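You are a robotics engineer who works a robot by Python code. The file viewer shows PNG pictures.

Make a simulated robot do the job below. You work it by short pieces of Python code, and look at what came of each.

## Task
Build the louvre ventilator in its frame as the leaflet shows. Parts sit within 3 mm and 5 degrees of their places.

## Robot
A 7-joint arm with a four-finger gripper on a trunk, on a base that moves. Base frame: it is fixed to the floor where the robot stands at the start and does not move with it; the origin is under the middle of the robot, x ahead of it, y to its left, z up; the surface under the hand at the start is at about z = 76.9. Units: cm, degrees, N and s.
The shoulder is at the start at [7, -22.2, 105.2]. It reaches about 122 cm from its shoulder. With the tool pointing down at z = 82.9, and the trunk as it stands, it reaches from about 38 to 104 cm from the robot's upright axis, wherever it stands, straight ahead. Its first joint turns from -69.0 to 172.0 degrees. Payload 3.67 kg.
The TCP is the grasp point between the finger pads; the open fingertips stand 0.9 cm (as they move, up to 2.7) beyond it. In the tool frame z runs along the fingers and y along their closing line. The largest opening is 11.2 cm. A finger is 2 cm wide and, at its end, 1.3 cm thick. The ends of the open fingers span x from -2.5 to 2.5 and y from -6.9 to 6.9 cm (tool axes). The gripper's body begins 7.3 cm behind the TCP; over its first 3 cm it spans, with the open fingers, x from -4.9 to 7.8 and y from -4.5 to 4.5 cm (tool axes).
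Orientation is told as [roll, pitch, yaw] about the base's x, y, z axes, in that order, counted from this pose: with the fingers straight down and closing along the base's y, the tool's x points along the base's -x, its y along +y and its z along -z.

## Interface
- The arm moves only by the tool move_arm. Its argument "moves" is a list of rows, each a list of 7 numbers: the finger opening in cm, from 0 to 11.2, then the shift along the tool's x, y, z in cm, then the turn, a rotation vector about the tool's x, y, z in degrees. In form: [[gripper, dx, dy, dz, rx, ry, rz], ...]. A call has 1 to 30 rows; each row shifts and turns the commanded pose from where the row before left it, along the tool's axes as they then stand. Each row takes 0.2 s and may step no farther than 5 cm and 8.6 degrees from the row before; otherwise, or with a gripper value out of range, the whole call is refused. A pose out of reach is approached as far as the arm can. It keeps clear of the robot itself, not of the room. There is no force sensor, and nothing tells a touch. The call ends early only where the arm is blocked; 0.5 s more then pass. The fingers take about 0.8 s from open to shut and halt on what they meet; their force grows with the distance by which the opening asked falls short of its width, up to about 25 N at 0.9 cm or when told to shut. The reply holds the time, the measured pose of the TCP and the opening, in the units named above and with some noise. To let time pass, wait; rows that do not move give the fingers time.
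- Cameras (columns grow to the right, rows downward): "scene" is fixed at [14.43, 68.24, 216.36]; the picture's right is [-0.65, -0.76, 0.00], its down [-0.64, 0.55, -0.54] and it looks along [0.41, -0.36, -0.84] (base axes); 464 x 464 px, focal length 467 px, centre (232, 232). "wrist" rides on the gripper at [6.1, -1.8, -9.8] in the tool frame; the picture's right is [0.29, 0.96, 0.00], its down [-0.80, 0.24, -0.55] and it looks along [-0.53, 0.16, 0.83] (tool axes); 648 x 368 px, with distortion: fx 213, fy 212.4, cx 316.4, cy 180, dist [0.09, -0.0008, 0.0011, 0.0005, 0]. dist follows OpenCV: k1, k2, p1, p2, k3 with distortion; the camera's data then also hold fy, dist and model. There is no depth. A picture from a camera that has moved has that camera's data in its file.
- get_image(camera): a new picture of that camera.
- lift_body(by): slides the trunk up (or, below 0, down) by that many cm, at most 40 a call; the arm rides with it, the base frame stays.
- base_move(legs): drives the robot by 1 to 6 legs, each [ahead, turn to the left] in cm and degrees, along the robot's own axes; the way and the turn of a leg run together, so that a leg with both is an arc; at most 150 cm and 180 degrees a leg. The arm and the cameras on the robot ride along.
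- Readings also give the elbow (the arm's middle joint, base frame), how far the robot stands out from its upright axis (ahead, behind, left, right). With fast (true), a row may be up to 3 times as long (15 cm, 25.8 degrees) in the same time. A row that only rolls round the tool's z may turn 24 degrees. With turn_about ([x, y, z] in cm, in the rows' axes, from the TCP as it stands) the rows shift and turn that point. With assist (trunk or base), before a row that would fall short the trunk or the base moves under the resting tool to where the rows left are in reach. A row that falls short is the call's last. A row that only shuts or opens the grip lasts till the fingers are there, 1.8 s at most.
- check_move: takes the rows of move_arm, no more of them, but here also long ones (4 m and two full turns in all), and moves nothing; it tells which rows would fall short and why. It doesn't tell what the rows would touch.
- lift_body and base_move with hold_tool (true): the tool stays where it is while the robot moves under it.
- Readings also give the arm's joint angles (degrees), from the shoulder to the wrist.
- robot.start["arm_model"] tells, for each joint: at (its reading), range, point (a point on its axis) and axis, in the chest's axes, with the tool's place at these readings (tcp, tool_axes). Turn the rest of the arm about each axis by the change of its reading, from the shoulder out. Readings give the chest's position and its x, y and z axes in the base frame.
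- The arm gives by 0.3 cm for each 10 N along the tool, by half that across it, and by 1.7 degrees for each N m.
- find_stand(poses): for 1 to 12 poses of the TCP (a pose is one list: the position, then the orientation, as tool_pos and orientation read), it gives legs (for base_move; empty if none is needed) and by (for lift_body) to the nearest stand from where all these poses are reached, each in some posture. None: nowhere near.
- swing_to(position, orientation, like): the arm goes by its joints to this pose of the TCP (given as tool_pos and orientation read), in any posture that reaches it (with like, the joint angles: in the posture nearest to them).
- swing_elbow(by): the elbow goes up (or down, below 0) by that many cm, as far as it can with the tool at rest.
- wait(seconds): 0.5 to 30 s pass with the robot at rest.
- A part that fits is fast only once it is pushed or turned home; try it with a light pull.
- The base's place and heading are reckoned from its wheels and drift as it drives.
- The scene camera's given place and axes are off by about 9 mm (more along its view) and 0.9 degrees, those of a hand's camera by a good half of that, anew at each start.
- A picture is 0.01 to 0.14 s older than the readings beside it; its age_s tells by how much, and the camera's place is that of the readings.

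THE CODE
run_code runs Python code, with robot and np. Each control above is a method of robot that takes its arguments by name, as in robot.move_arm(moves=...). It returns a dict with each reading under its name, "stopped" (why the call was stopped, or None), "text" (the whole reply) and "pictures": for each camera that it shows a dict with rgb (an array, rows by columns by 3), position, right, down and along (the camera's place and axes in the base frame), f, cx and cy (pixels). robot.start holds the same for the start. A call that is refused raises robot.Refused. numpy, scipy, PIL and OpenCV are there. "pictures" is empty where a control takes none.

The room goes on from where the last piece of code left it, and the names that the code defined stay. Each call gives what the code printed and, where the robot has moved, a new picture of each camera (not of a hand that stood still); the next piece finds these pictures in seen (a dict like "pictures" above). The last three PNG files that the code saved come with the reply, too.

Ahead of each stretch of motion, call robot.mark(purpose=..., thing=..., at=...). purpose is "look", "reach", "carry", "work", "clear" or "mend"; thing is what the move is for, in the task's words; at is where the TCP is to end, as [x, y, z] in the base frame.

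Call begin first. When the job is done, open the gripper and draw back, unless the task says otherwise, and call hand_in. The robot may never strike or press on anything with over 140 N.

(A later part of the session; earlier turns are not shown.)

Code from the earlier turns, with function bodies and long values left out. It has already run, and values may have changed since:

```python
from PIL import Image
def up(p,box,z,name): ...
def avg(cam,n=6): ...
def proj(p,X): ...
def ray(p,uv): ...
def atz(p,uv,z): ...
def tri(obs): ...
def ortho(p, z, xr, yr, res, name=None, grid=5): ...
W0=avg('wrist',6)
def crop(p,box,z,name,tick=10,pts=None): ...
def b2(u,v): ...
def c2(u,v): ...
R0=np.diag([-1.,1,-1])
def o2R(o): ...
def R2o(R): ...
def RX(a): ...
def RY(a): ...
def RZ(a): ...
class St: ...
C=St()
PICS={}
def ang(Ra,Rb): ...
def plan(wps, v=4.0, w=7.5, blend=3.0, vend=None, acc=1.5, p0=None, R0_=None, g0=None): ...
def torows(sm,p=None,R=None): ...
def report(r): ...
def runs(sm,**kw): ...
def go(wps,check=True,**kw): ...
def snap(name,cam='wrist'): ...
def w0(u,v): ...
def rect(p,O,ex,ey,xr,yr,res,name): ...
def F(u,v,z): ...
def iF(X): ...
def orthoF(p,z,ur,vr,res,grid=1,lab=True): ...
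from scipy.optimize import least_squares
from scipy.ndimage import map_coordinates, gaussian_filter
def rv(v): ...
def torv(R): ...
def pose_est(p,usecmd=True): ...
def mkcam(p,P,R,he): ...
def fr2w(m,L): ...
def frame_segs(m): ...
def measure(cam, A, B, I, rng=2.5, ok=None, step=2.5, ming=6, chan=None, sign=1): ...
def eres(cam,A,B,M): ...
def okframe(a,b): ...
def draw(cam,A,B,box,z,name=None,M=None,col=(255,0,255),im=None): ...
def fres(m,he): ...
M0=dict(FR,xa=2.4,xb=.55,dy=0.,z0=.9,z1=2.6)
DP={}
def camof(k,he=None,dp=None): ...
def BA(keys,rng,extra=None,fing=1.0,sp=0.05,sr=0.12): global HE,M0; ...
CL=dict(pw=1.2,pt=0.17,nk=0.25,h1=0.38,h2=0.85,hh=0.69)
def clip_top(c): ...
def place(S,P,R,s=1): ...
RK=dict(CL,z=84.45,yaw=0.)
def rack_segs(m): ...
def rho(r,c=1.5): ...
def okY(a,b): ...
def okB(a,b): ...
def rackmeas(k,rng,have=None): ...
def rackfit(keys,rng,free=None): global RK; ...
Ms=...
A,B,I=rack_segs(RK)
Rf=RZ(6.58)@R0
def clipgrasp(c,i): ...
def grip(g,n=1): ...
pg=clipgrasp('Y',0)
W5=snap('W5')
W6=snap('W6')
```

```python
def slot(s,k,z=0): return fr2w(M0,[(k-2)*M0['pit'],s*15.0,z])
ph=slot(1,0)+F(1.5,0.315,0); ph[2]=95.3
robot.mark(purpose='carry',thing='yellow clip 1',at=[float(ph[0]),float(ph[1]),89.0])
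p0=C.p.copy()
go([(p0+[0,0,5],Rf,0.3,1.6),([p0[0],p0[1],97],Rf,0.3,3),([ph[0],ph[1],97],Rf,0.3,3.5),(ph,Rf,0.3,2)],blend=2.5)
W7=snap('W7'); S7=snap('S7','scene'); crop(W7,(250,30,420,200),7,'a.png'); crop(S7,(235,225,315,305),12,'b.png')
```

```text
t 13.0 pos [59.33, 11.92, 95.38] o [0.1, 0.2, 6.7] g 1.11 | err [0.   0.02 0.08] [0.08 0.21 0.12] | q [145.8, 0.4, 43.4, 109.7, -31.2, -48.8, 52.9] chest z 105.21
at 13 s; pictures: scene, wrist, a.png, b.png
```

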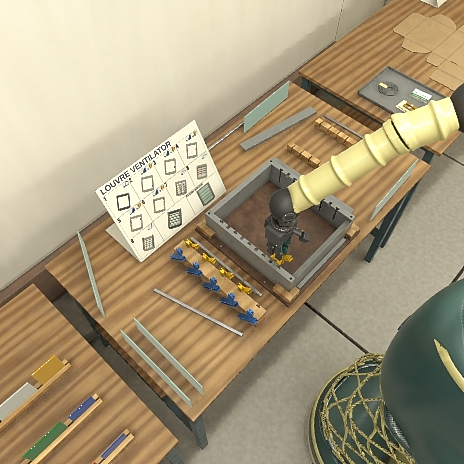

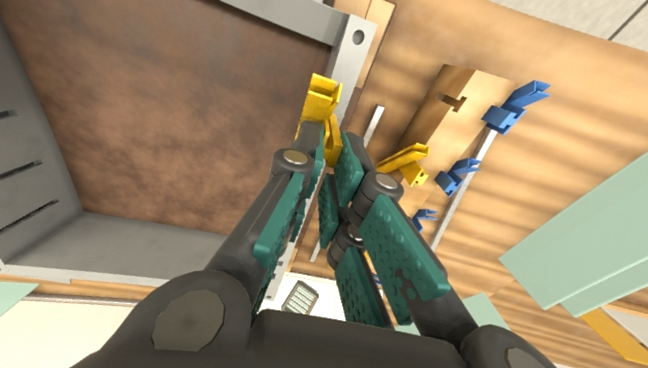

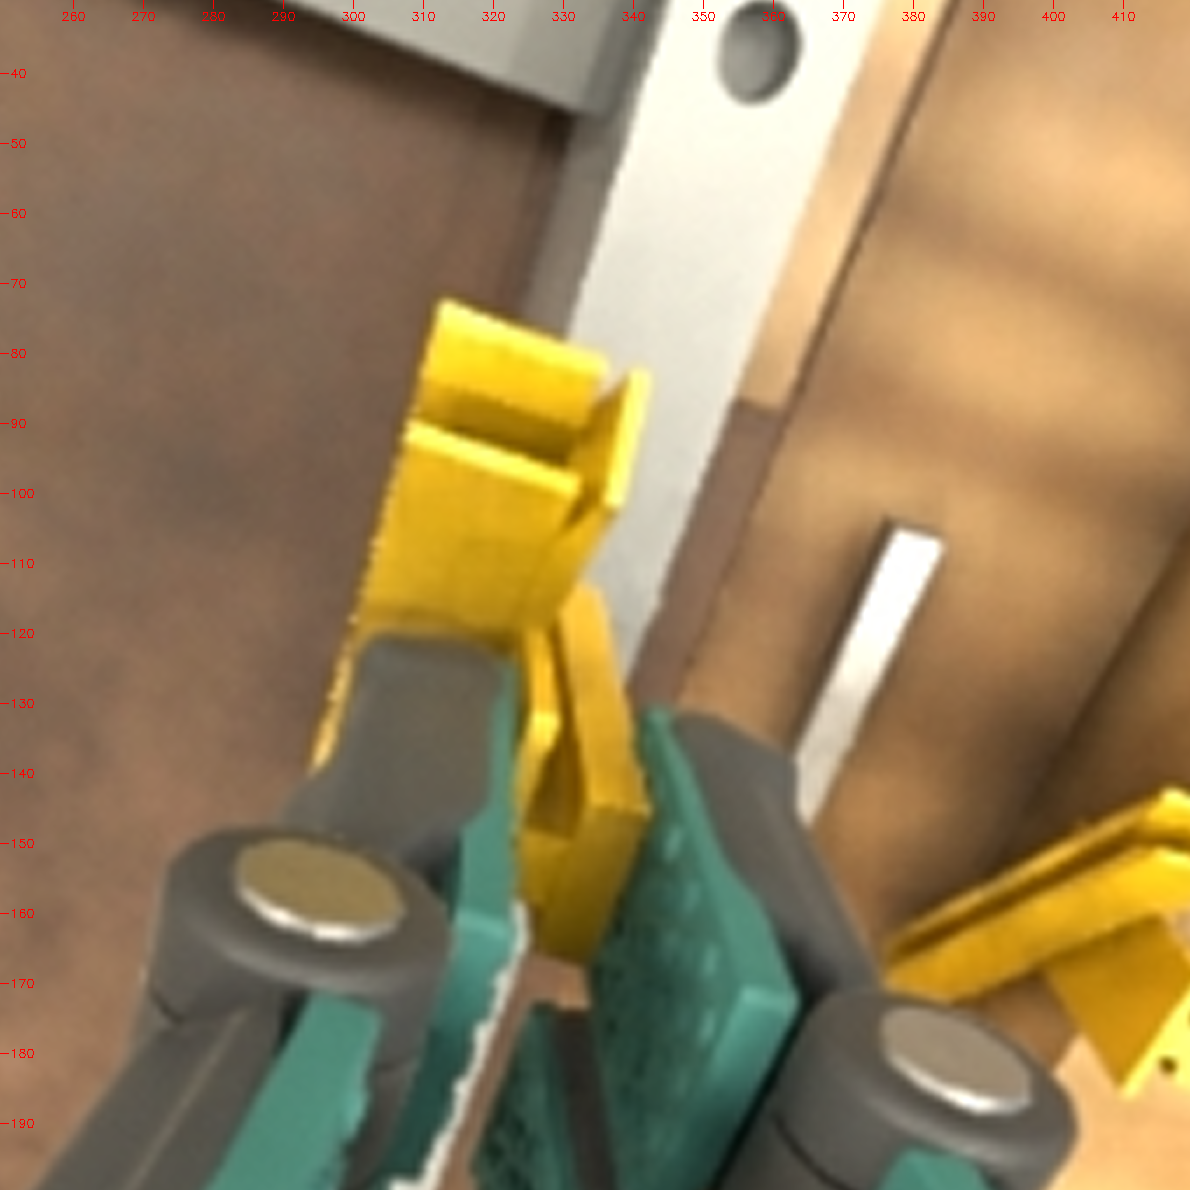

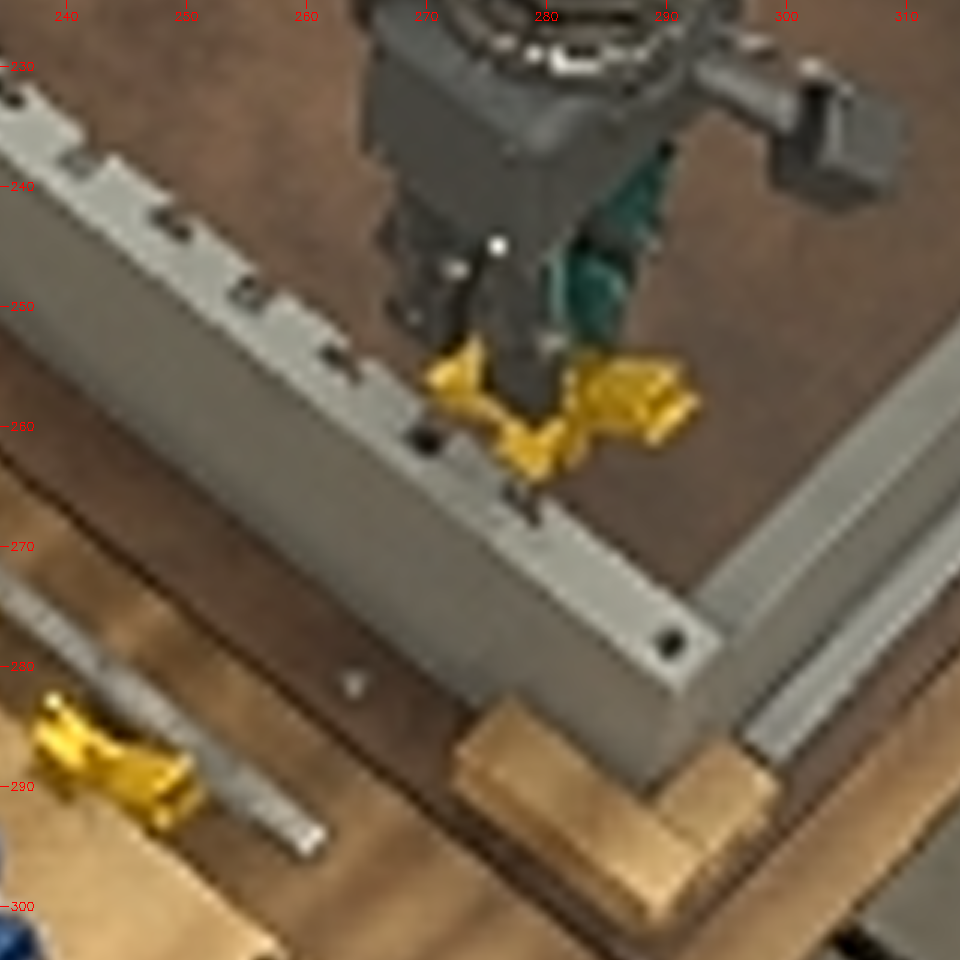

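```python
def locate(k,rngs=(3,2,1.5),rack=None,sp=0.07,sr=0.15,mask=None,verbose=True):
    # refine the hand's pose in picture k against the frame (and rack clips)
    A,B,I=frame_segs(M0); Ar,Br,Ir=rack_segs(RK); n=len(Ar)//10
    for rng in rngs:
        M=measure(camof(k),A,B,I,rng,okframe)
        if mask is not None and len(M): M=M[~mask(M)]
        Mr=rackmeas(k,min(rng,2)) if rack else np.zeros((0,7))
        if rack: Mr=Mr[np.isin(Mr[:,0].astype(int)//n,rack)]
        def f(d):
            c=camof(k,None,d); return np.r_[rho(eres(c,A,B,M)/0.25),rho(eres(c,Ar,Br,Mr)/0.4),d[:3]/sp,d[3:]/sr]
        s=least_squares(f,DP.get(k,np.zeros(6)),x_scale=.1); DP[k]=s.x
    c=camof(k); p=PICS[k]
    if verbose: print(k,'n',len(M),len(Mr),'res',np.round(np.median(np.abs(eres(c,A,B,M))),2) if len(M) else None,'hand-cmd (uvz)',iF(c['P']-p['cp']),'rot',iF(torv(c['R']@p['cR'].T)))
    return M
for k in ['W0','W1','W3','W4']: c=camof(k); p=PICS[k]; print(k,iF(c['P']-p['cp']),iF(torv(c['R']@p['cR'].T)))
M5=locate('W5',rack=[1,2,3,4,5,6,7,8,9]); M6=locate('W6',rack=[1,2,3,4,5,6,7,8,9]); M7=locate('W7',rack=[1,2,3,4,5,6,7,8,9])
O1=F(RK['Yu0'],RK['Yv0'],RK['z'])
def w5(u,v): return (250+u/6-.5,40+v/6-.5)
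for n,o in [('m1',[('W5',w5(368,198)),('W4',(309.8,53.6)),('W0',(569.5,34.7))]),('m2',[('W5',w5(343,300)),('W4',(307,65.5)),('W0',(569,42.3))]),('m3',[('W5',w5(547,257)),('W4',(331.2,61.3)),('W0',(584.3,36.5))]),('m4',[('W5',w5(523,372)),('W0',(584.3,45.3))])]:
    X,e=tri([(camof(k),u) for k,u in o]); print(n,iF(X-O1),e)
A,B,I=frame_segs(M0); draw(camof('W7'),A,B,(0,0,420,310),3.8,'a.png',M7)
crop(W0,(480,25,600,105),12,'b.png'); crop(W7,(315,100,355,175),16,'c.png',tick=5)
```

```text
W0 [ 0.02  0.   -0.03] [-0.   -0.11 -0.01]
W1 [-0.05  0.03 -0.01] [-0.05  0.11  0.08]
W3 [ 0.03  0.03 -0.  ] [ 0.18 -0.14 -0.14]
W4 [-0.02  0.02 -0.09] [0.   0.   0.25]
W5 n 123 61 res 0.05 hand-cmd (uvz) [-0.05  0.1   0.06] rot [-0.03  0.09  0.12]
W6 n 123 72 res 0.05 hand-cmd (uvz) [-0.07  0.02  0.04] rot [0.07 0.05 0.09]
W7 n 123 75 res 0.06 hand-cmd (uvz) [0.09 0.03 0.03] rot [-0.01  0.18  0.16]
m1 [-3.34 -1.59 -1.46] [array([-0. , -0.2]), array([0. , 0.4]), array([ 0.1, -0.2])]
m2 [-2.65 -1.59 -0.85] [array([ 0. , -0.1]), array([-0. ,  0.4]), array([ 0.1, -0.2])]
m3 [-3.35 -0.01 -1.39] [array([0.3, 0.2]), array([-0.2,  0.3]), array([ 0.1, -0.3])]
m4 [-2.56 -0.   -0.64] [array([0. , 0.8]), array([ 0.1, -0.4])]
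at 13 s; pictures: a.png, b.png, c.png
```

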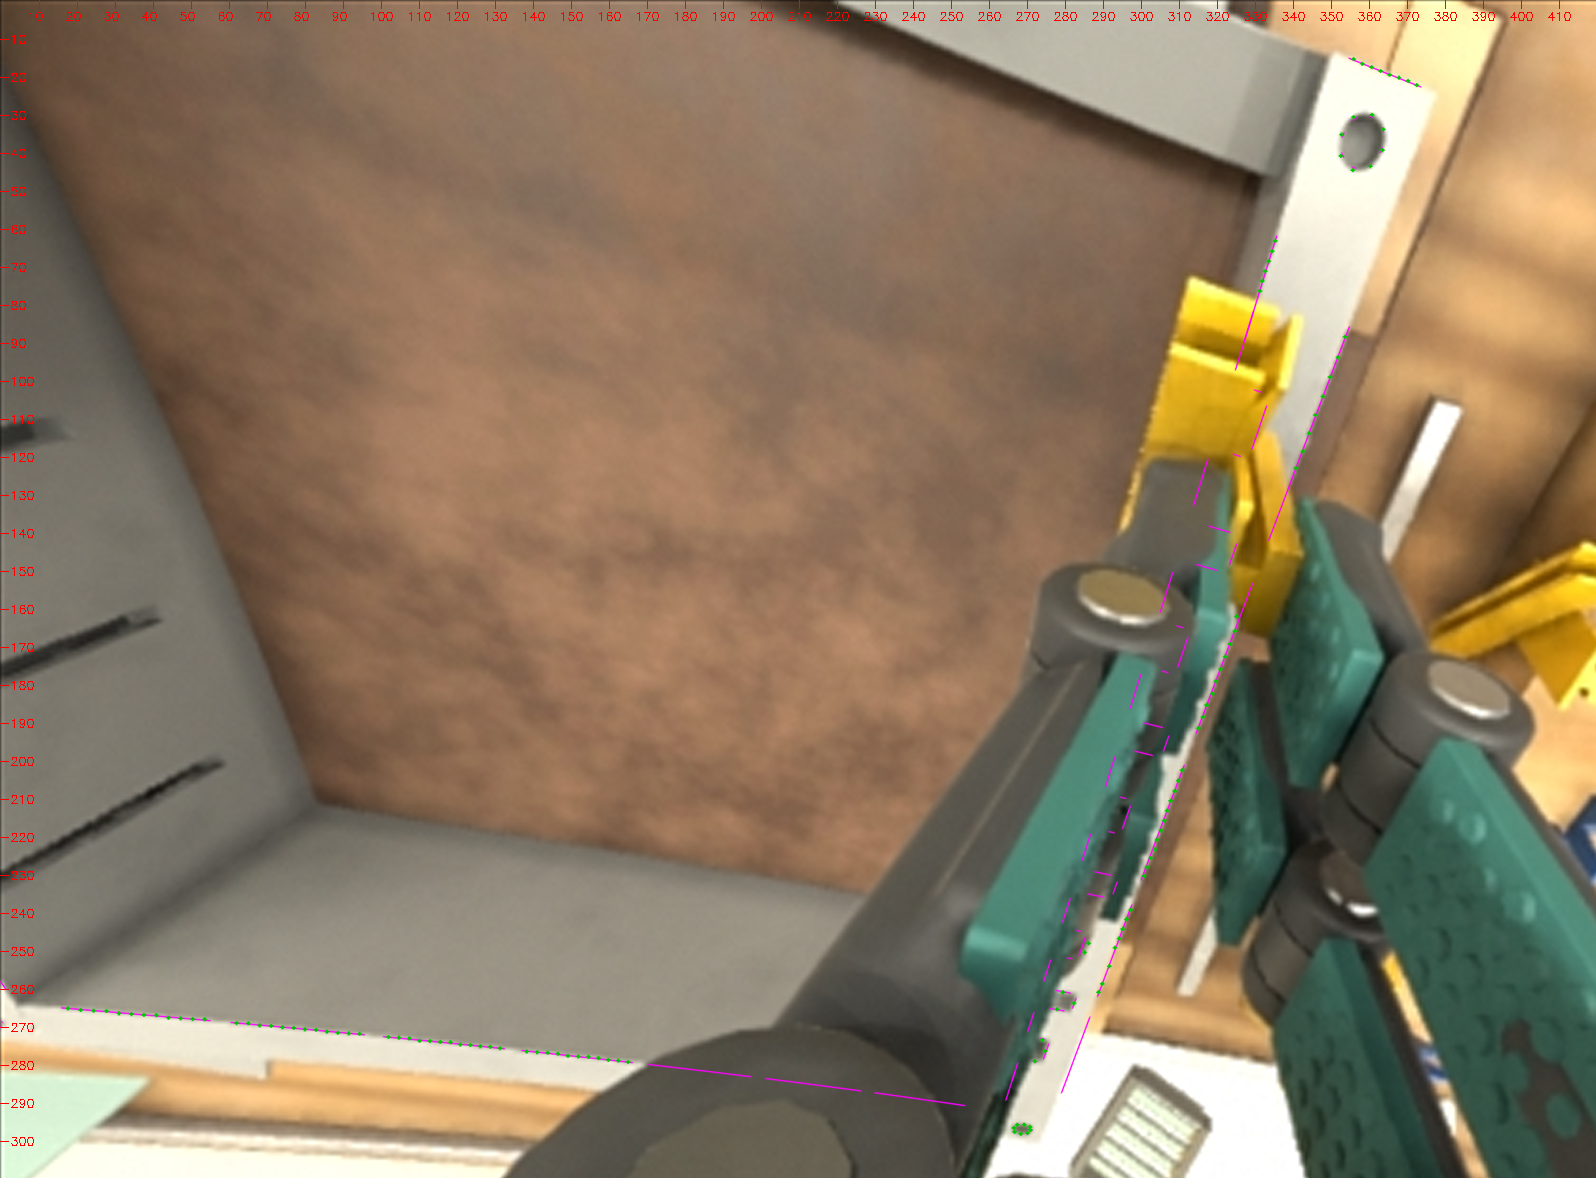

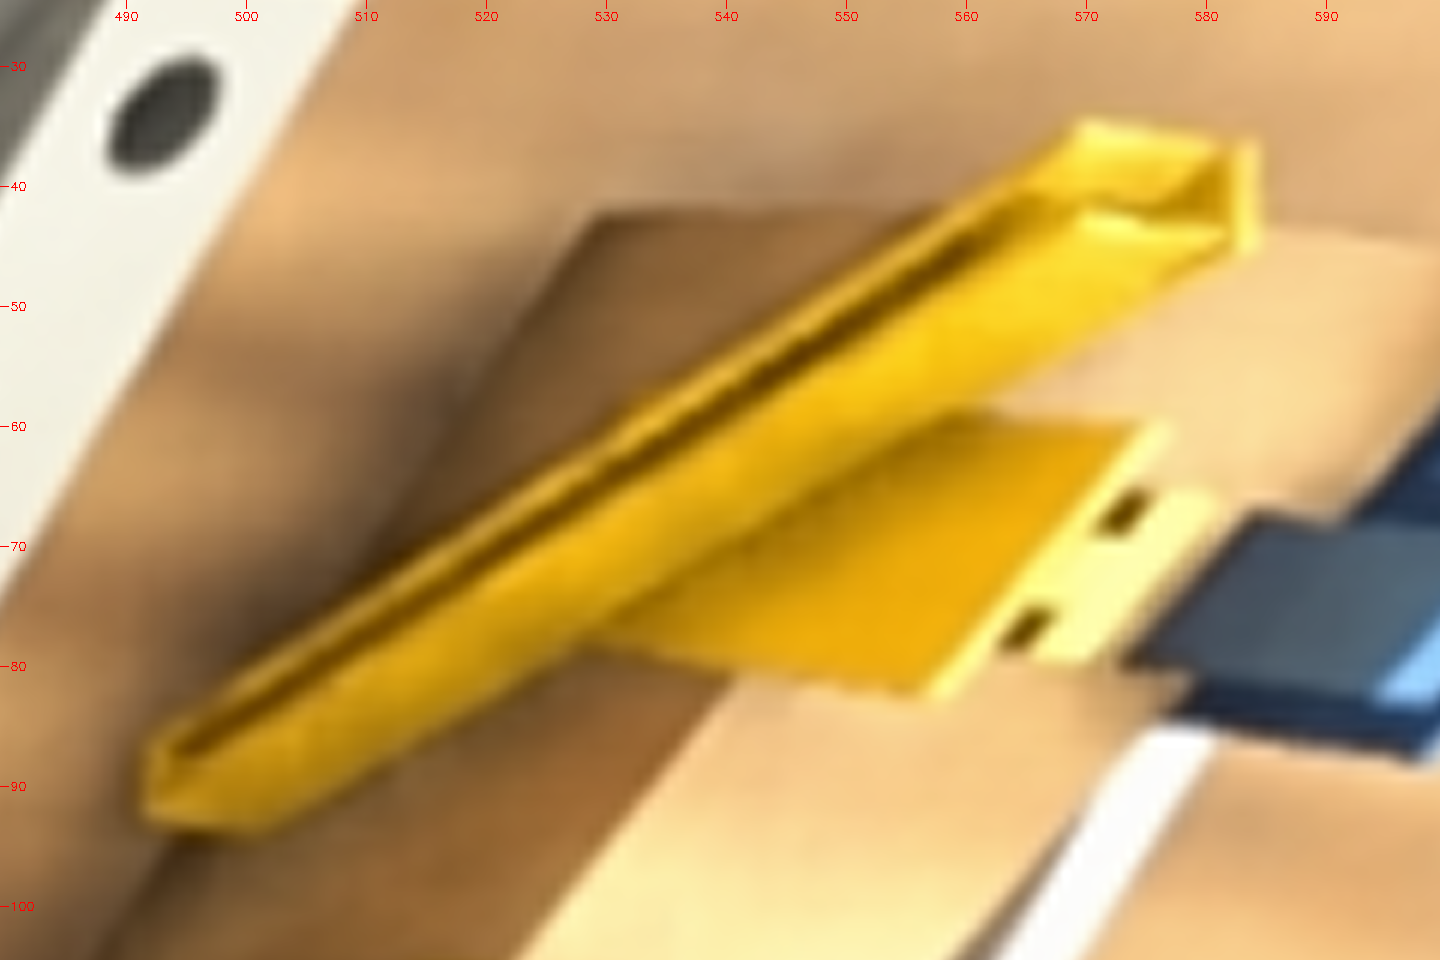

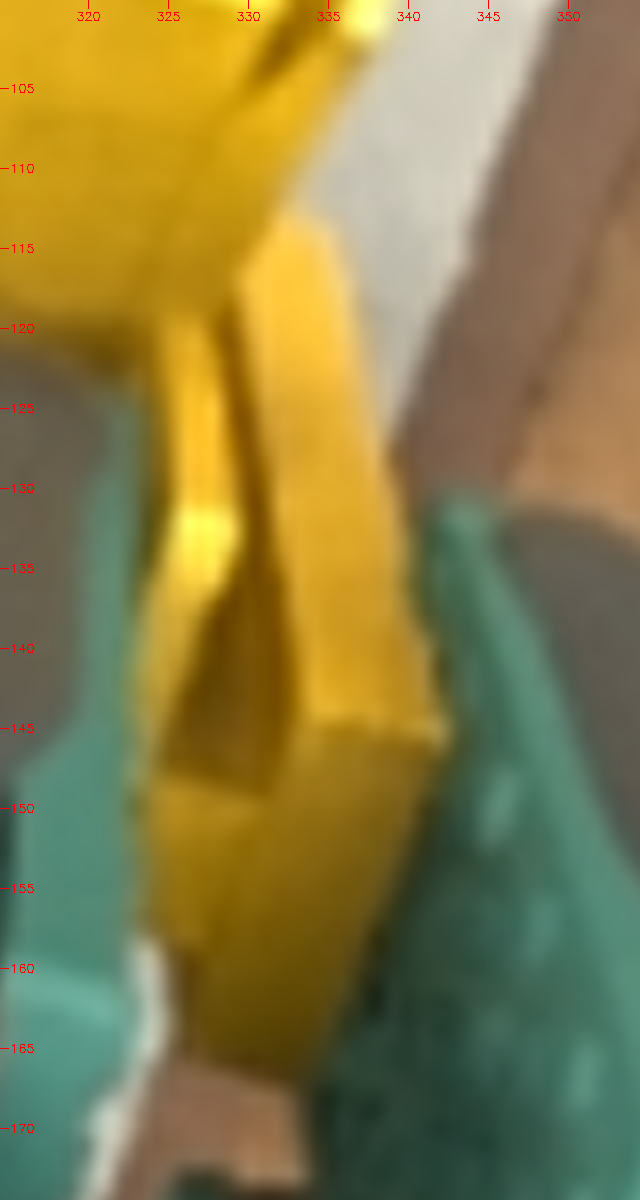

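```python
CM=dict(pw=1.18,pt=0.23,nk=0.28,h1=0.37,h2=0.87,hh=0.70,la=-3.34,lz=-1.46,ua=-2.65,uz=-0.85,bi=-1.59,wa=-3.35,wz=-1.39,wb=0.,xa=-2.56,xz=-0.64,ea=2.9,ez=-6.6,ka=-2.0,kz=-1.7)
def clip_edges(c,kind):
    hh,h1,h2,pw,nk,pt=[c[k] for k in ('hh','h1','h2','pw','nk','pt')]
    S=[([-hh,h1+.08,0],[-hh,h2-.08,0]),([hh,h1+.1,0],[hh,h2-.1,0]),([-pw,-pt+.06,0],[-pw,-.04,0]),([-nk,.08,0],[-nk,h1-.08,0]),
       ([c['la'],c['bi']+.1,c['lz']],[c['la'],-.45,c['lz']]),([c['ua'],c['bi']+.1,c['uz']],[c['ua'],-.45,c['uz']])]
    if kind=='Y':
        S+=[([-hh+.05,h1,0],[-nk-.08,h1,0]),([-hh,h1,-.1],[-hh,h1,-3.5]),([-hh,h2,-2.9],[-hh,h2,-4.4]),([-pw,0,-.2],[-pw,0,-1.6]),([-pw+.1,0,0],[-nk-.1,0,0]),
            ([c['wa']+.08,c['wb'],c['wz']+.08],[c['xa']-.08,c['wb'],c['xz']-.08]),([c['ua']+.05,c['bi'],c['uz']-.05],[c['ka'],c['bi'],c['kz']])]
    S=np.array(S,float); d=S[:,1]-S[:,0]; I=np.cross(d,[0.3,0.1,1.]); I/=np.linalg.norm(I,axis=1,keepdims=True)
    return np.concatenate([S,I[:,None]],1)
def clipfit(cam,P,R,kind,c=CM,sig=(.15,.1,.05,.5,.7,.5),rngs=(2,1.5,1.2),chan=None,edges=None):
    # P,R: prior pose of the clip (base frame); returns refined pose
    s=1 if kind=='Y' else -1; S=clip_edges(c,kind) if edges is None else edges; d=np.zeros(6)
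    pose=lambda d:(P+R@d[:3],R@rv(d[3:]))
    for rng in rngs:
        A,B,I=place(S,*pose(d),s); M=cmeas(cam,A,B,I,rng,kind)
        f=lambda d:np.r_[rho(eres(cam,*place(S,*pose(d),s)[:2],M)/0.3),d/np.array(sig)]
        d=least_squares(f,d,x_scale=.1).x
    A,B,I=place(S,*pose(d),s)
    return pose(d)+(d,A,B,M)
def cmeas(cam,A,B,I,rng,kind):
    # colour gradient magnitude
    rgb=cam['rgb'].astype(float); out=[]; o=np.arange(-rng-1,rng+1.01,0.25)
    for i in range(len(A)):
        a,b=proj(cam,A[i]),proj(cam,B[i]); n=max(1,min(12,int(np.linalg.norm(b-a)/2)))
        for t in (np.arange(n)+.5)/n:
            X=A[i]+t*(B[i]-A[i]); u=proj(cam,X)
            if not(4<u[0]<rgb.shape[1]-5 and 4<u[1]<rgb.shape[0]-5): continue
            tg=proj(cam,X+0.01*(B[i]-A[i]))-u; tg/=np.linalg.norm(tg); nn=np.array([-tg[1],tg[0]]); G=[]
            for ch in range(3):
                pr=0
                for k in (-.5,0,.5):
                    q=u+o[:,None]*nn+k*tg; pr=pr+map_coordinates(rgb[...,ch],[q[:,1],q[:,0]],order=1,mode='nearest')/3
                G.append(np.convolve(np.gradient(pr,0.25),np.array([1,2,3,4,3,2,1])/16,'same'))
            gr=np.linalg.norm(G,axis=0); j=4+np.argmax(gr[4:-4])
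            if gr[j]<6 or j in(4,len(o)-5): continue
            e=u+(o[j]+0.125*(gr[j-1]-gr[j+1])/(gr[j-1]-2*gr[j]+gr[j+1]-1e-9))*nn
            out.append((i,t,e[0],e[1],nn[0],nn[1],1/n**0.25))
    return np.array(out).reshape(-1,7)
# fit the mouth's numbers on the clip in the rack
Rr=RZ(6.6); fn=['la','lz','ua','uz','bi','wb','ka']
for rng in (2,1.5):
    A,B,I=place(clip_edges(CM,'Y'),O1,Rr); Mk={}
    for k in ('W5','W4'):
        M=cmeas(camof(k),A,B,I,rng,'Y'); Mk[k]=M[np.isin(M[:,0],[4,5,11,12])]
    x0=np.array([CM[n] for n in fn])
    f=lambda x:np.concatenate([rho(eres(camof(k),*place(clip_edges(dict(CM,**dict(zip(fn,x))),'Y'),O1,Rr)[:2],Mk[k])/.3) for k in Mk]+[(x-x0)/.05])
    CM.update(zip(fn,least_squares(f,x0).x))
print({k:round(float(CM[k]),3) for k in fn})
c5=camof('W5'); P,R,d,A,B,M=clipfit(c5,O1,Rr,'Y'); print('W5',d); i1=draw(c5,A,B,(290,60,360,180),10,None,M)
Tp=c5['R'].T@(P-c5['P']); TR=c5['R'].T@R; print('in hand before grip',Tp)
c7=camof('W7'); P,R,d,A,B,M=clipfit(c7,c7['P']+c7['R']@Tp,c7['R']@TR,'Y'); print('W7',d); i2=draw(c7,A,B,(290,60,360,180),10,None,M)
Image.fromarray(np.hstack([i1,i2])).save('a.png')
Tp=c7['R'].T@(P-c7['P']); TR=c7['R'].T@R; print('in hand',Tp,'tilt in frame',iF(torv(R@RZ(6.5+M0['fyaw']).T)))
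for L in (0,5): print(L,iF(P+R@[0,0,-L]-slot(1,0)))
# tongue length from its lower corner, slot depth from W0
for L in (4.5,5,5.5,6): print(L,proj(c7,P+R@[-.7,.87,-L]))
c0=camof('W0')
for L in (4.5,5,5.5,6): print(L,proj(c0,slot(-1,0,-L)),proj(c0,slot(1,0,-L)))
```

```text
{'la': -3.347, 'lz': -1.428, 'ua': -2.662, 'uz': -0.798, 'bi': -1.582, 'wb': -0.007, 'ka': -1.998}
W5 [ 0.01 -0.02 -0.03  0.3  -0.36 -0.24]
in hand before grip [ 1.43 -0.43  1.17]
W7 [-0.02  0.07  0.07  0.05  0.46 -0.18]
in hand [ 1.46 -0.36  1.1 ] tilt in frame [ 0.36  0.19 -0.34]
0 [ 0.13 -0.02  8.19]
5 [0.11 0.01 3.19]
4.5 [336.31 119.11]
5 [335.86 116.92]
5.5 [335.42 114.84]
6 [335.01 112.87]
4.5 [215.74  35.63] [436.29  82.35]
5 [217.26  35.64] [434.67  81.74]
5.5 [218.74  35.64] [433.1   81.15]
6 [220.17  35.65] [431.57  80.57]
at 13 s; pictures: a.png
```

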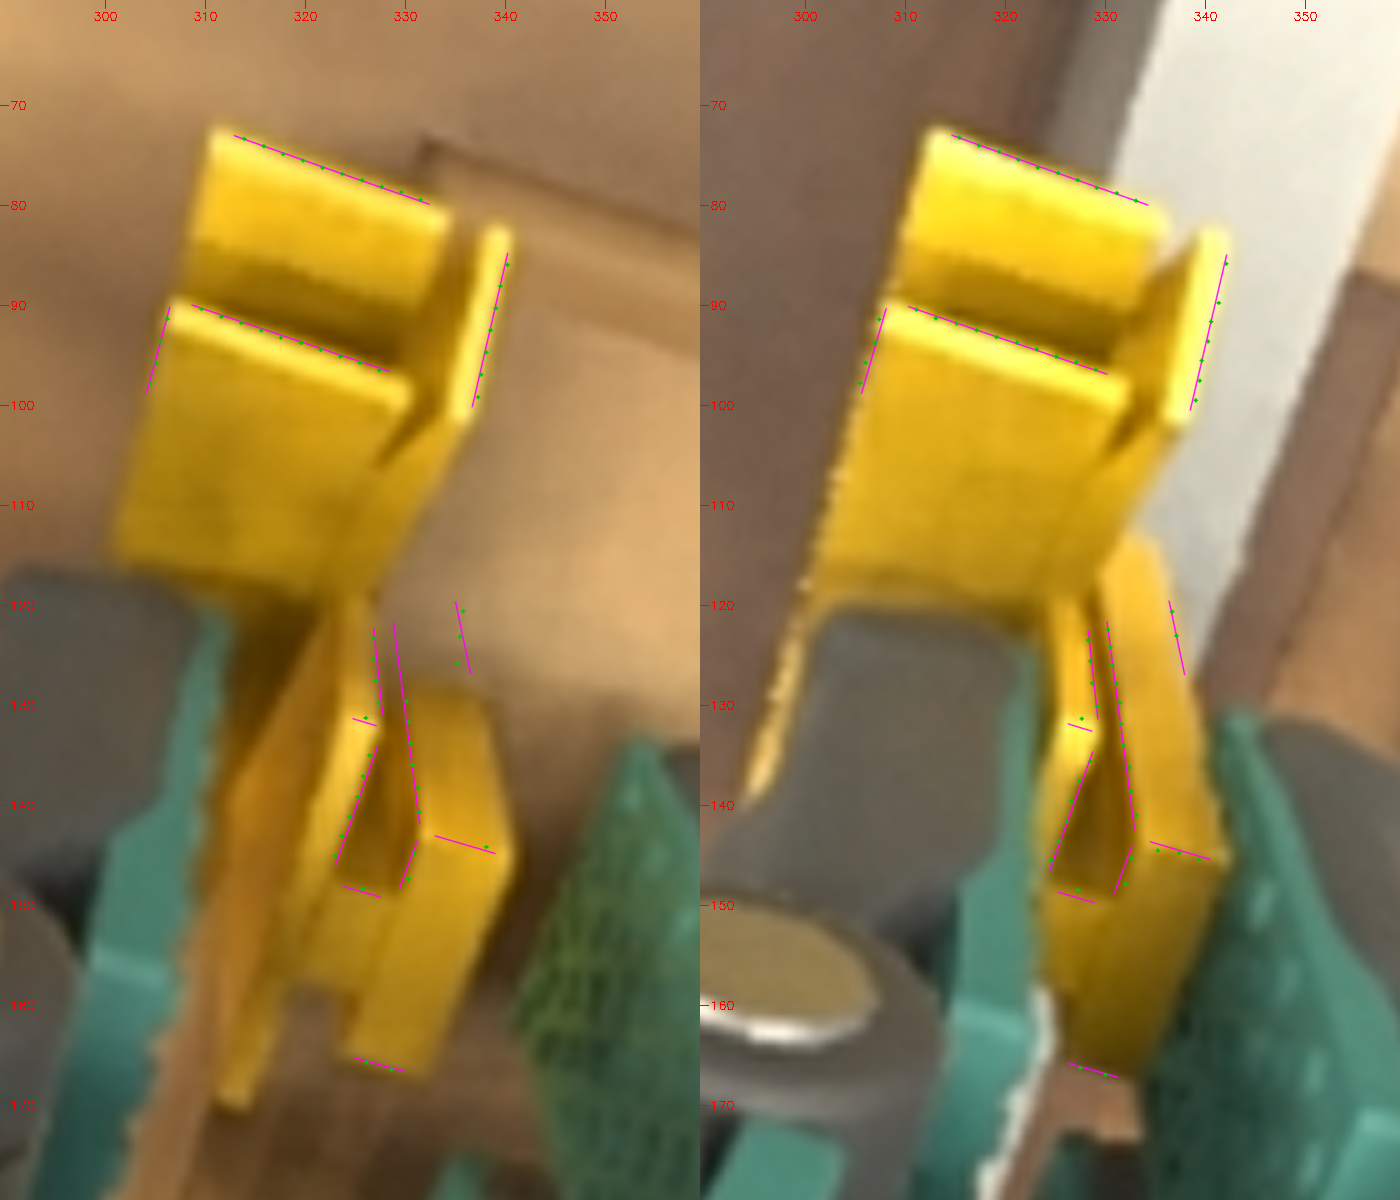

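```python
def clipstate(k,kind,s,i,Tp,TR,rack=None,sig=(.15,.1,.05,.5,.7,.5),name='a.png',box=(280,55,380,180)):
    locate(k,rack=rack); c=camof(k)
    P,R,d,A,B,M=clipfit(c,c['P']+c['R']@Tp,c['R']@TR,kind,sig=sig)
    im=draw(c,A,B,box,9,None,M)
    a0=(i-2)*M0['pit']; q=np.array([[-.3,0],[-.3,.33],[-.75,.33],[-.75,.91],[.75,.91],[.75,.33],[.3,.33],[.3,0]]); Q=fr2w(M0,np.c_[a0+q[:,0],s*(15+q[:,1]),0*q[:,0]])
    draw(c,Q[:-1],Q[1:],box,9,name,None,(0,0,255),im)
    top=iF(P-slot(s,i)); Lz=min(5.9,max(top[2],0)); at=iF(P+R@[0,0,-Lz]-slot(s,i))
    print('  clip in hand',c['R'].T@(P-c['P']),'d',d,'tilt',iF(torv(R@RZ(6.5+M0['fyaw']).T)),'top',top,'entry',at)
    return c['R'].T@(P-c['P']),c['R'].T@R,at
go([(C.p+F(-0.11,-0.01,-1.7),Rf,0.3,1.2)])
snap('W8'); Tp8,TR8,at=clipstate('W8','Y',1,0,Tp,TR,rack=[1,2,3,4,5,6,7,8,9])
crop(PICS['W8'],(310,95,360,150),20,'b.png',tick=5)
```

```text
t 13.8 pos [59.14, 11.92, 93.66] o [0.1, 0.2, 6.7] g 1.11 | err [-0.08  0.04  0.06] [0.08 0.21 0.12] | q [145.1, -0.4, 42.6, 110.4, -31.6, -46.9, 53.2] chest z 105.21 
W8 n 105 72 res 0.06 hand-cmd (uvz) [ 0.04 -0.01  0.09] rot [-0.02  0.17  0.14]
  clip in hand [ 1.46 -0.35  1.1 ] d [0.   0.   0.01 0.03 0.08 0.16] tilt [ 0.38  0.26 -0.2 ] top [-0.03 -0.06  6.57] entry [-0.06 -0.02  0.67]
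at 14 s; pictures: scene, wrist, a.png, b.png
```

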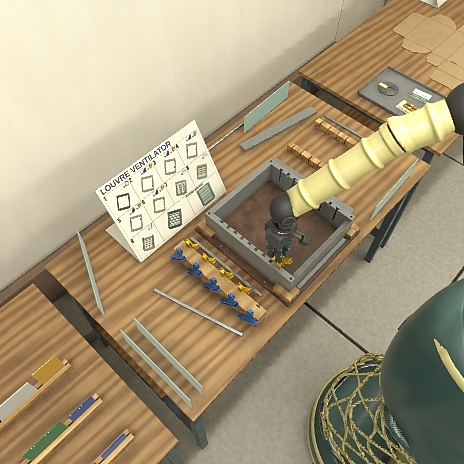

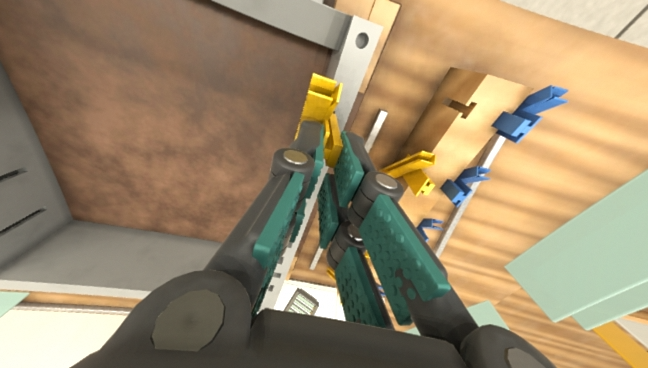

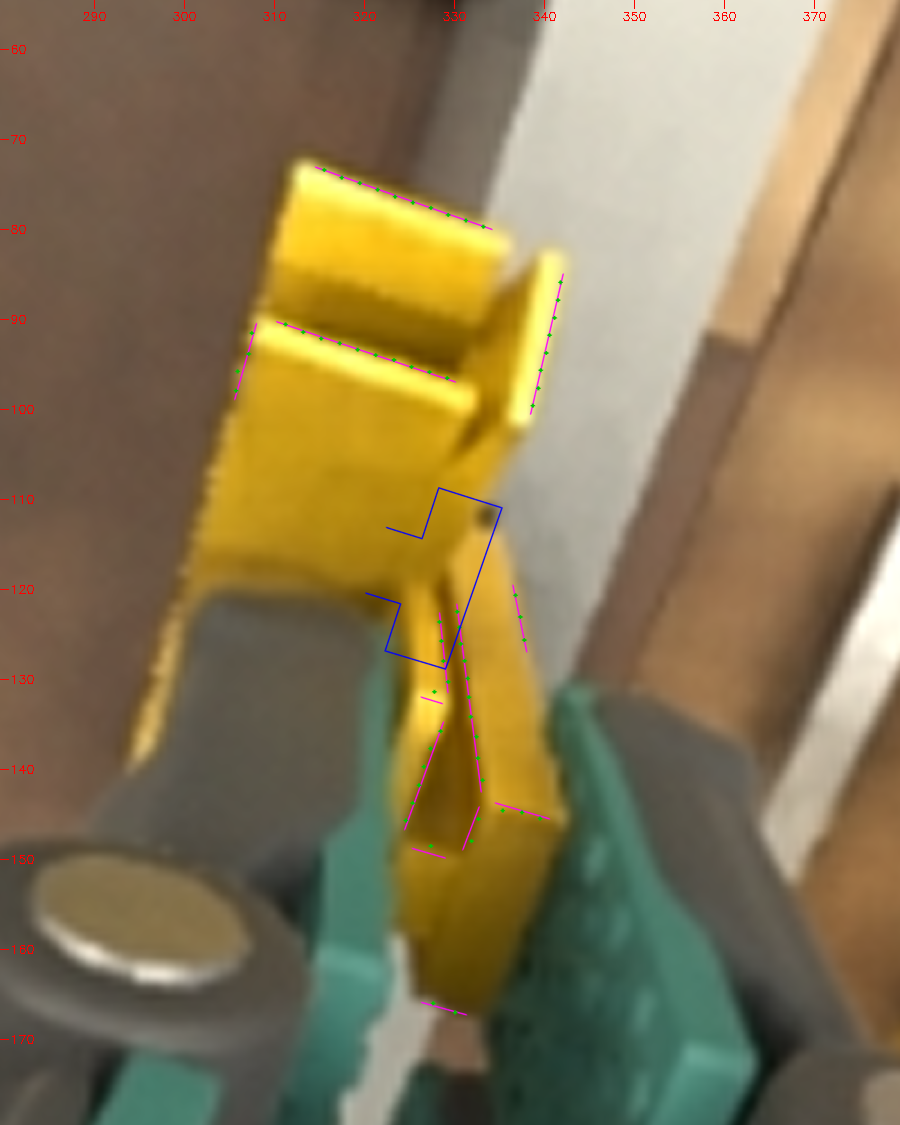

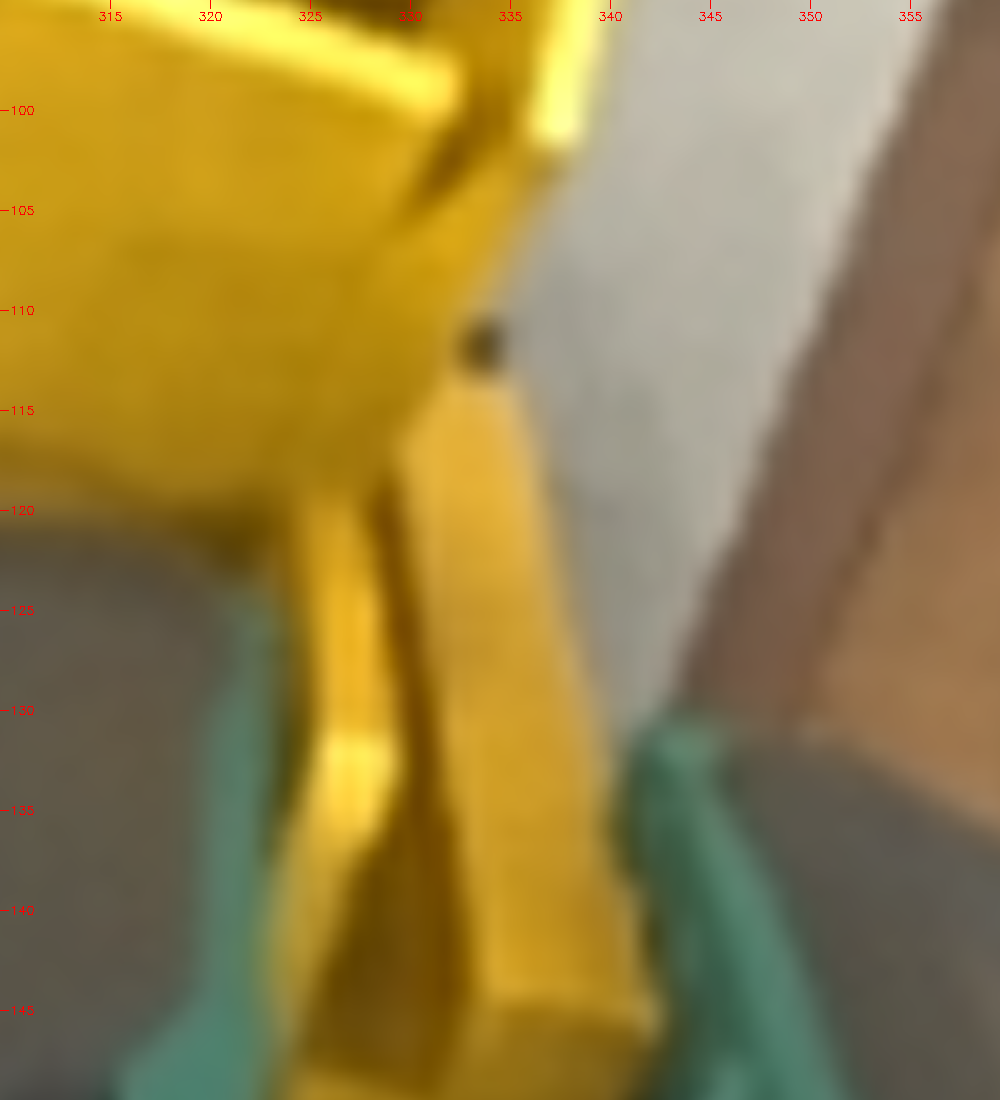

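```python
robot.mark(purpose='carry',thing='yellow clip 1',at=[float(C.p[0]),float(C.p[1]),89.0])
go([(C.p+F(0.04,0.02,-0.3),Rf,0.3,0.5),(C.p+F(0.04,0.03,-2.0),Rf,0.3,0.6)],blend=0.1)
snap('W9'); Tp9,TR9,at=clipstate('W9','Y',1,0,Tp8,TR8,rack=[1,2,3,4,5,6,7,8,9],sig=(.15,.1,.3,.5,1,.5))
```

```text
t 15.0 pos [59.25, 11.79, 91.56] o [0.1, 0.2, 6.7] g 1.11 | err [-0.   -0.12 -0.04] [0.08 0.21 0.12] | q [143.8, -1.2, 41.8, 110.7, -32.4, -44.9, 53.8] chest z 105.14 
W9 n 95 71 res 0.05 hand-cmd (uvz) [ 0.04 -0.05  0.02] rot [-0.01  0.17  0.18]
  clip in hand [ 1.46 -0.35  1.09] d [-0.    0.    0.01 -0.05  0.02  0.08] tilt [ 0.34  0.28 -0.08] top [ 0.01 -0.07  4.5 ] entry [-0.01 -0.05  0.  ]
at 15 s; pictures: scene, wrist, a.png
```

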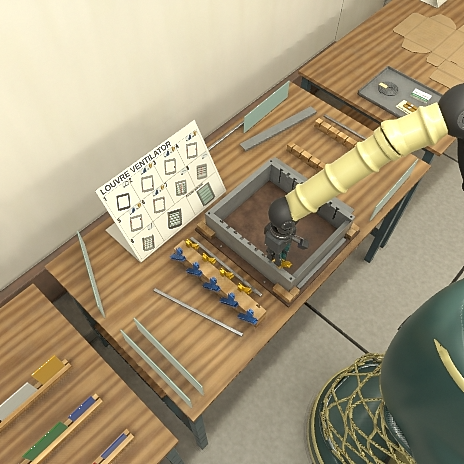

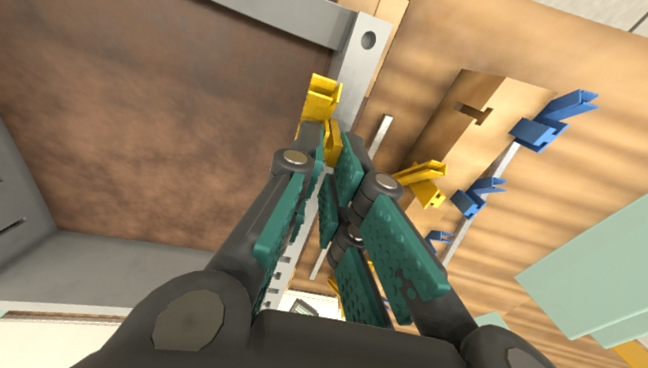

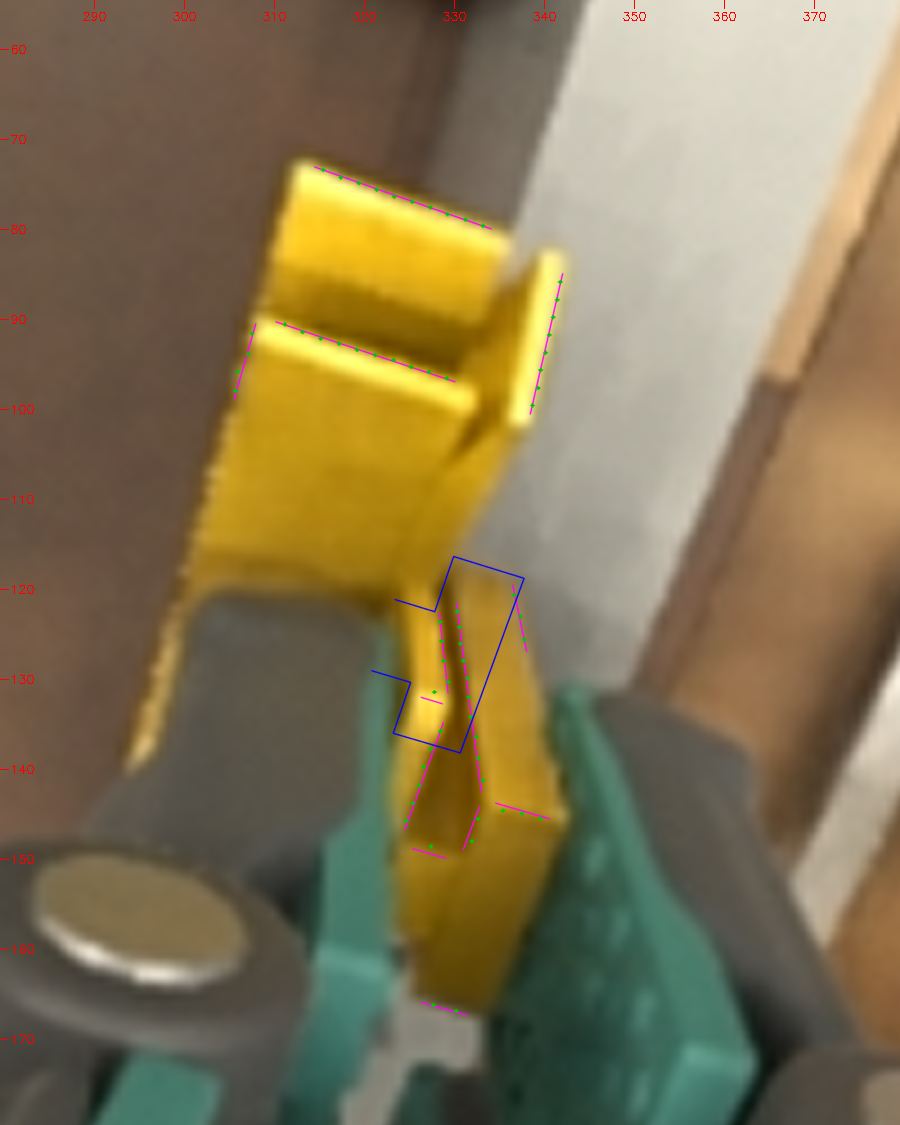

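```python
p=C.p+F(0,0.04,0); p[2]=89.0
go([(p,Rf,0.3,1.0)])
snap('W10'); Tp10,TR10,at=clipstate('W10','Y',1,0,Tp9,TR9,rack=[1,2,3,4,5,6,7,8,9],sig=(.15,.1,.3,.5,1,.5))
robot.mark(purpose='clear',thing='yellow clip 1',at=[float(x) for x in C.p])
grip(2.0)
snap('W11'); locate('W11',rack=[1,2,3,4,5,6,7,8,9]); c=camof('W11')
A,B,I=place(clip_edges(CM,'Y'),slot(1,0),RZ(6.55)); draw(c,A,B,(280,55,380,180),9,'b.png')
```

```text
t 16.0 pos [59.19, 11.87, 89.02] o [0.1, 0.1, 6.7] g 1.11 | err [-0.06 -0.08  0.02] [0.09 0.11 0.12] | q [142.3, -2.4, 40.8, 111.2, -33.6, -42.5, 54.7] chest z 105.14 
W10 n 93 86 res 0.06 hand-cmd (uvz) [ 0.01 -0.03  0.02] rot [-0.04  0.11  0.14]
  clip in hand [ 1.46 -0.36  1.06] d [-0.   -0.    0.03  0.18  0.29  0.03] tilt [ 0.49  0.5  -0.09] top [-0.03 -0.02  1.93] entry [-0.04 -0.    0.  ]
t 16.5 pos [59.25, 11.84, 88.91] o [0.1, 0.2, 6.7] g 2.03 | err [ 0.   -0.11 -0.09] [0.08 0.21 0.12] | q [142.2, -2.4, 40.8, 111.2, -33.6, -42.5, 54.7] chest z 105.14 
W11 n 120 81 res 0.05 hand-cmd (uvz) [ 0.03 -0.07 -0.04] rot [0.04 0.09 0.19]
at 17 s; pictures: scene, wrist, a.png, b.png
```

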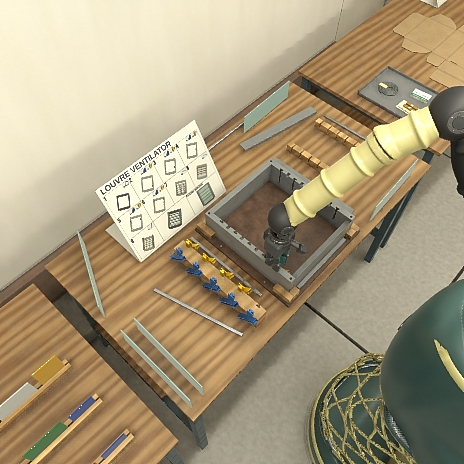

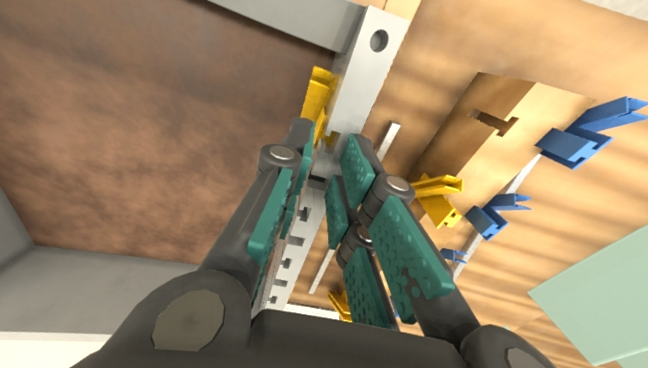

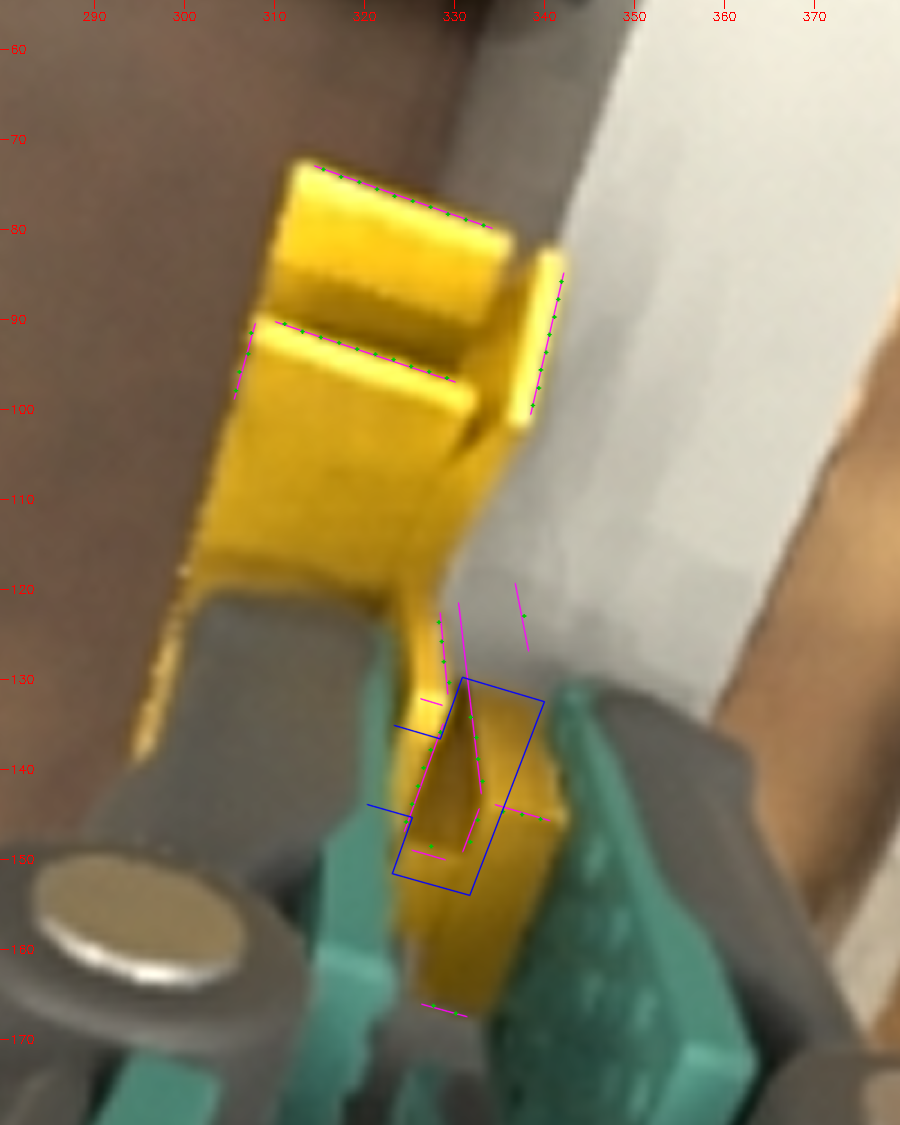

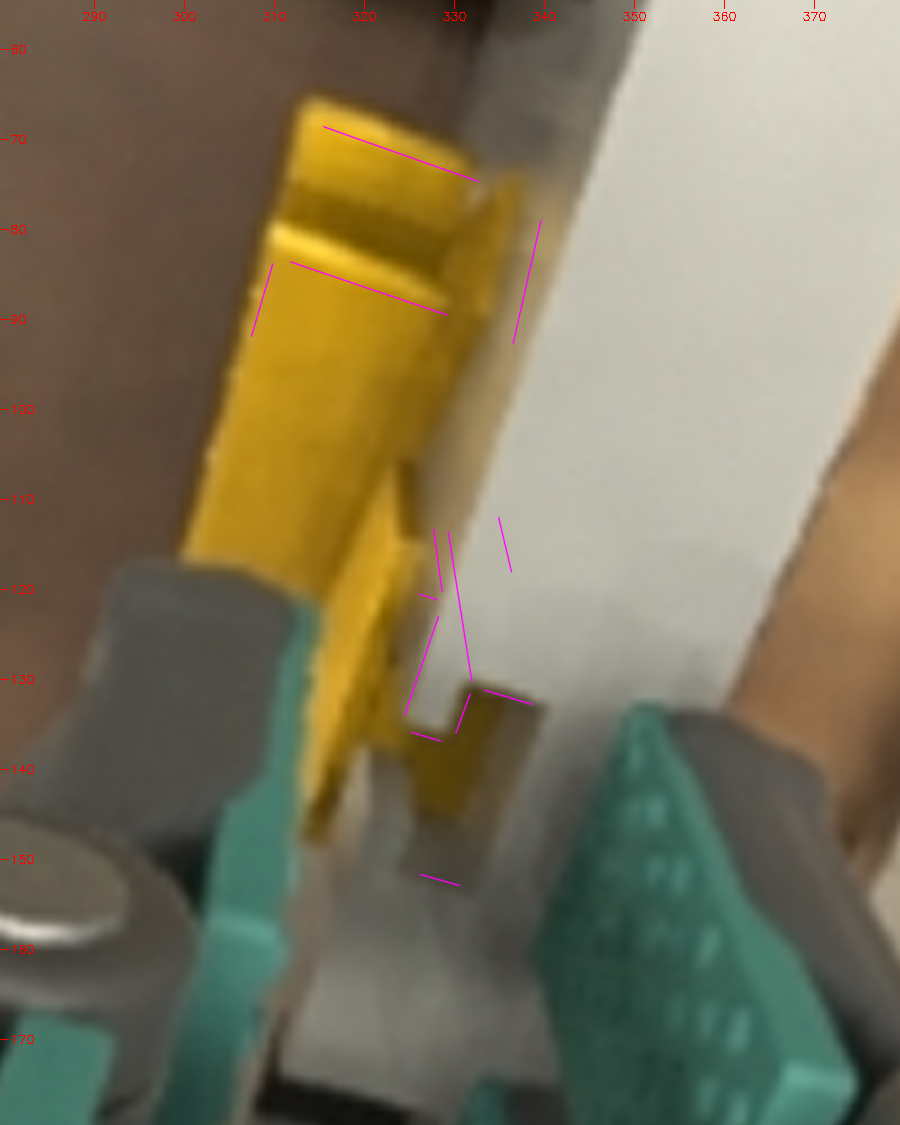

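```python
c=camof('W11')
for dz in (-.9,-1.1,-1.3):
    P,R,d,A,B,M=clipfit(c,slot(1,0,dz),RZ(6.55),'Y',sig=(.04,.04,.3,.4,.4,.5),edges=clip_edges(CM,'Y')[[1,2,4,5,10,11,12]]); print(dz,iF(P-slot(1,0)),d)
draw(c,A,B,(280,55,380,180),9,'a.png',M)
c7=camof('W7'); im=crop(c7,(0,90,110,250),8,None,pts=[proj(c7,fr2w(M0,[(k-2)*6.207+e,-15,-L])) for k in (2,3,4) for L in (6,6.5,7,7.5,8) for e in (-.3,.3)]); Image.fromarray(im).save('b.png')
c1=camof('W1'); crop(c1,(10,30,130,110),10,'c.png',pts=[proj(c1,fr2w(M0,[12.41+e,-15,-L])) for L in (0,6,6.5,7,7.5,8) for e in (-.3,.3)])
```

```text
-0.9 [-0.04 -0.03 -0.85] [-0.04 -0.03  0.05 -0.14  0.01 -0.18]
-1.1 [-0.03 -0.02 -0.88] [-0.03 -0.02  0.22 -0.13  0.02 -0.2 ]
-1.3 [-0.03 -0.02 -0.92] [-0.03 -0.02  0.38 -0.13  0.03 -0.22]
at 17 s; pictures: a.png, b.png, c.png
```

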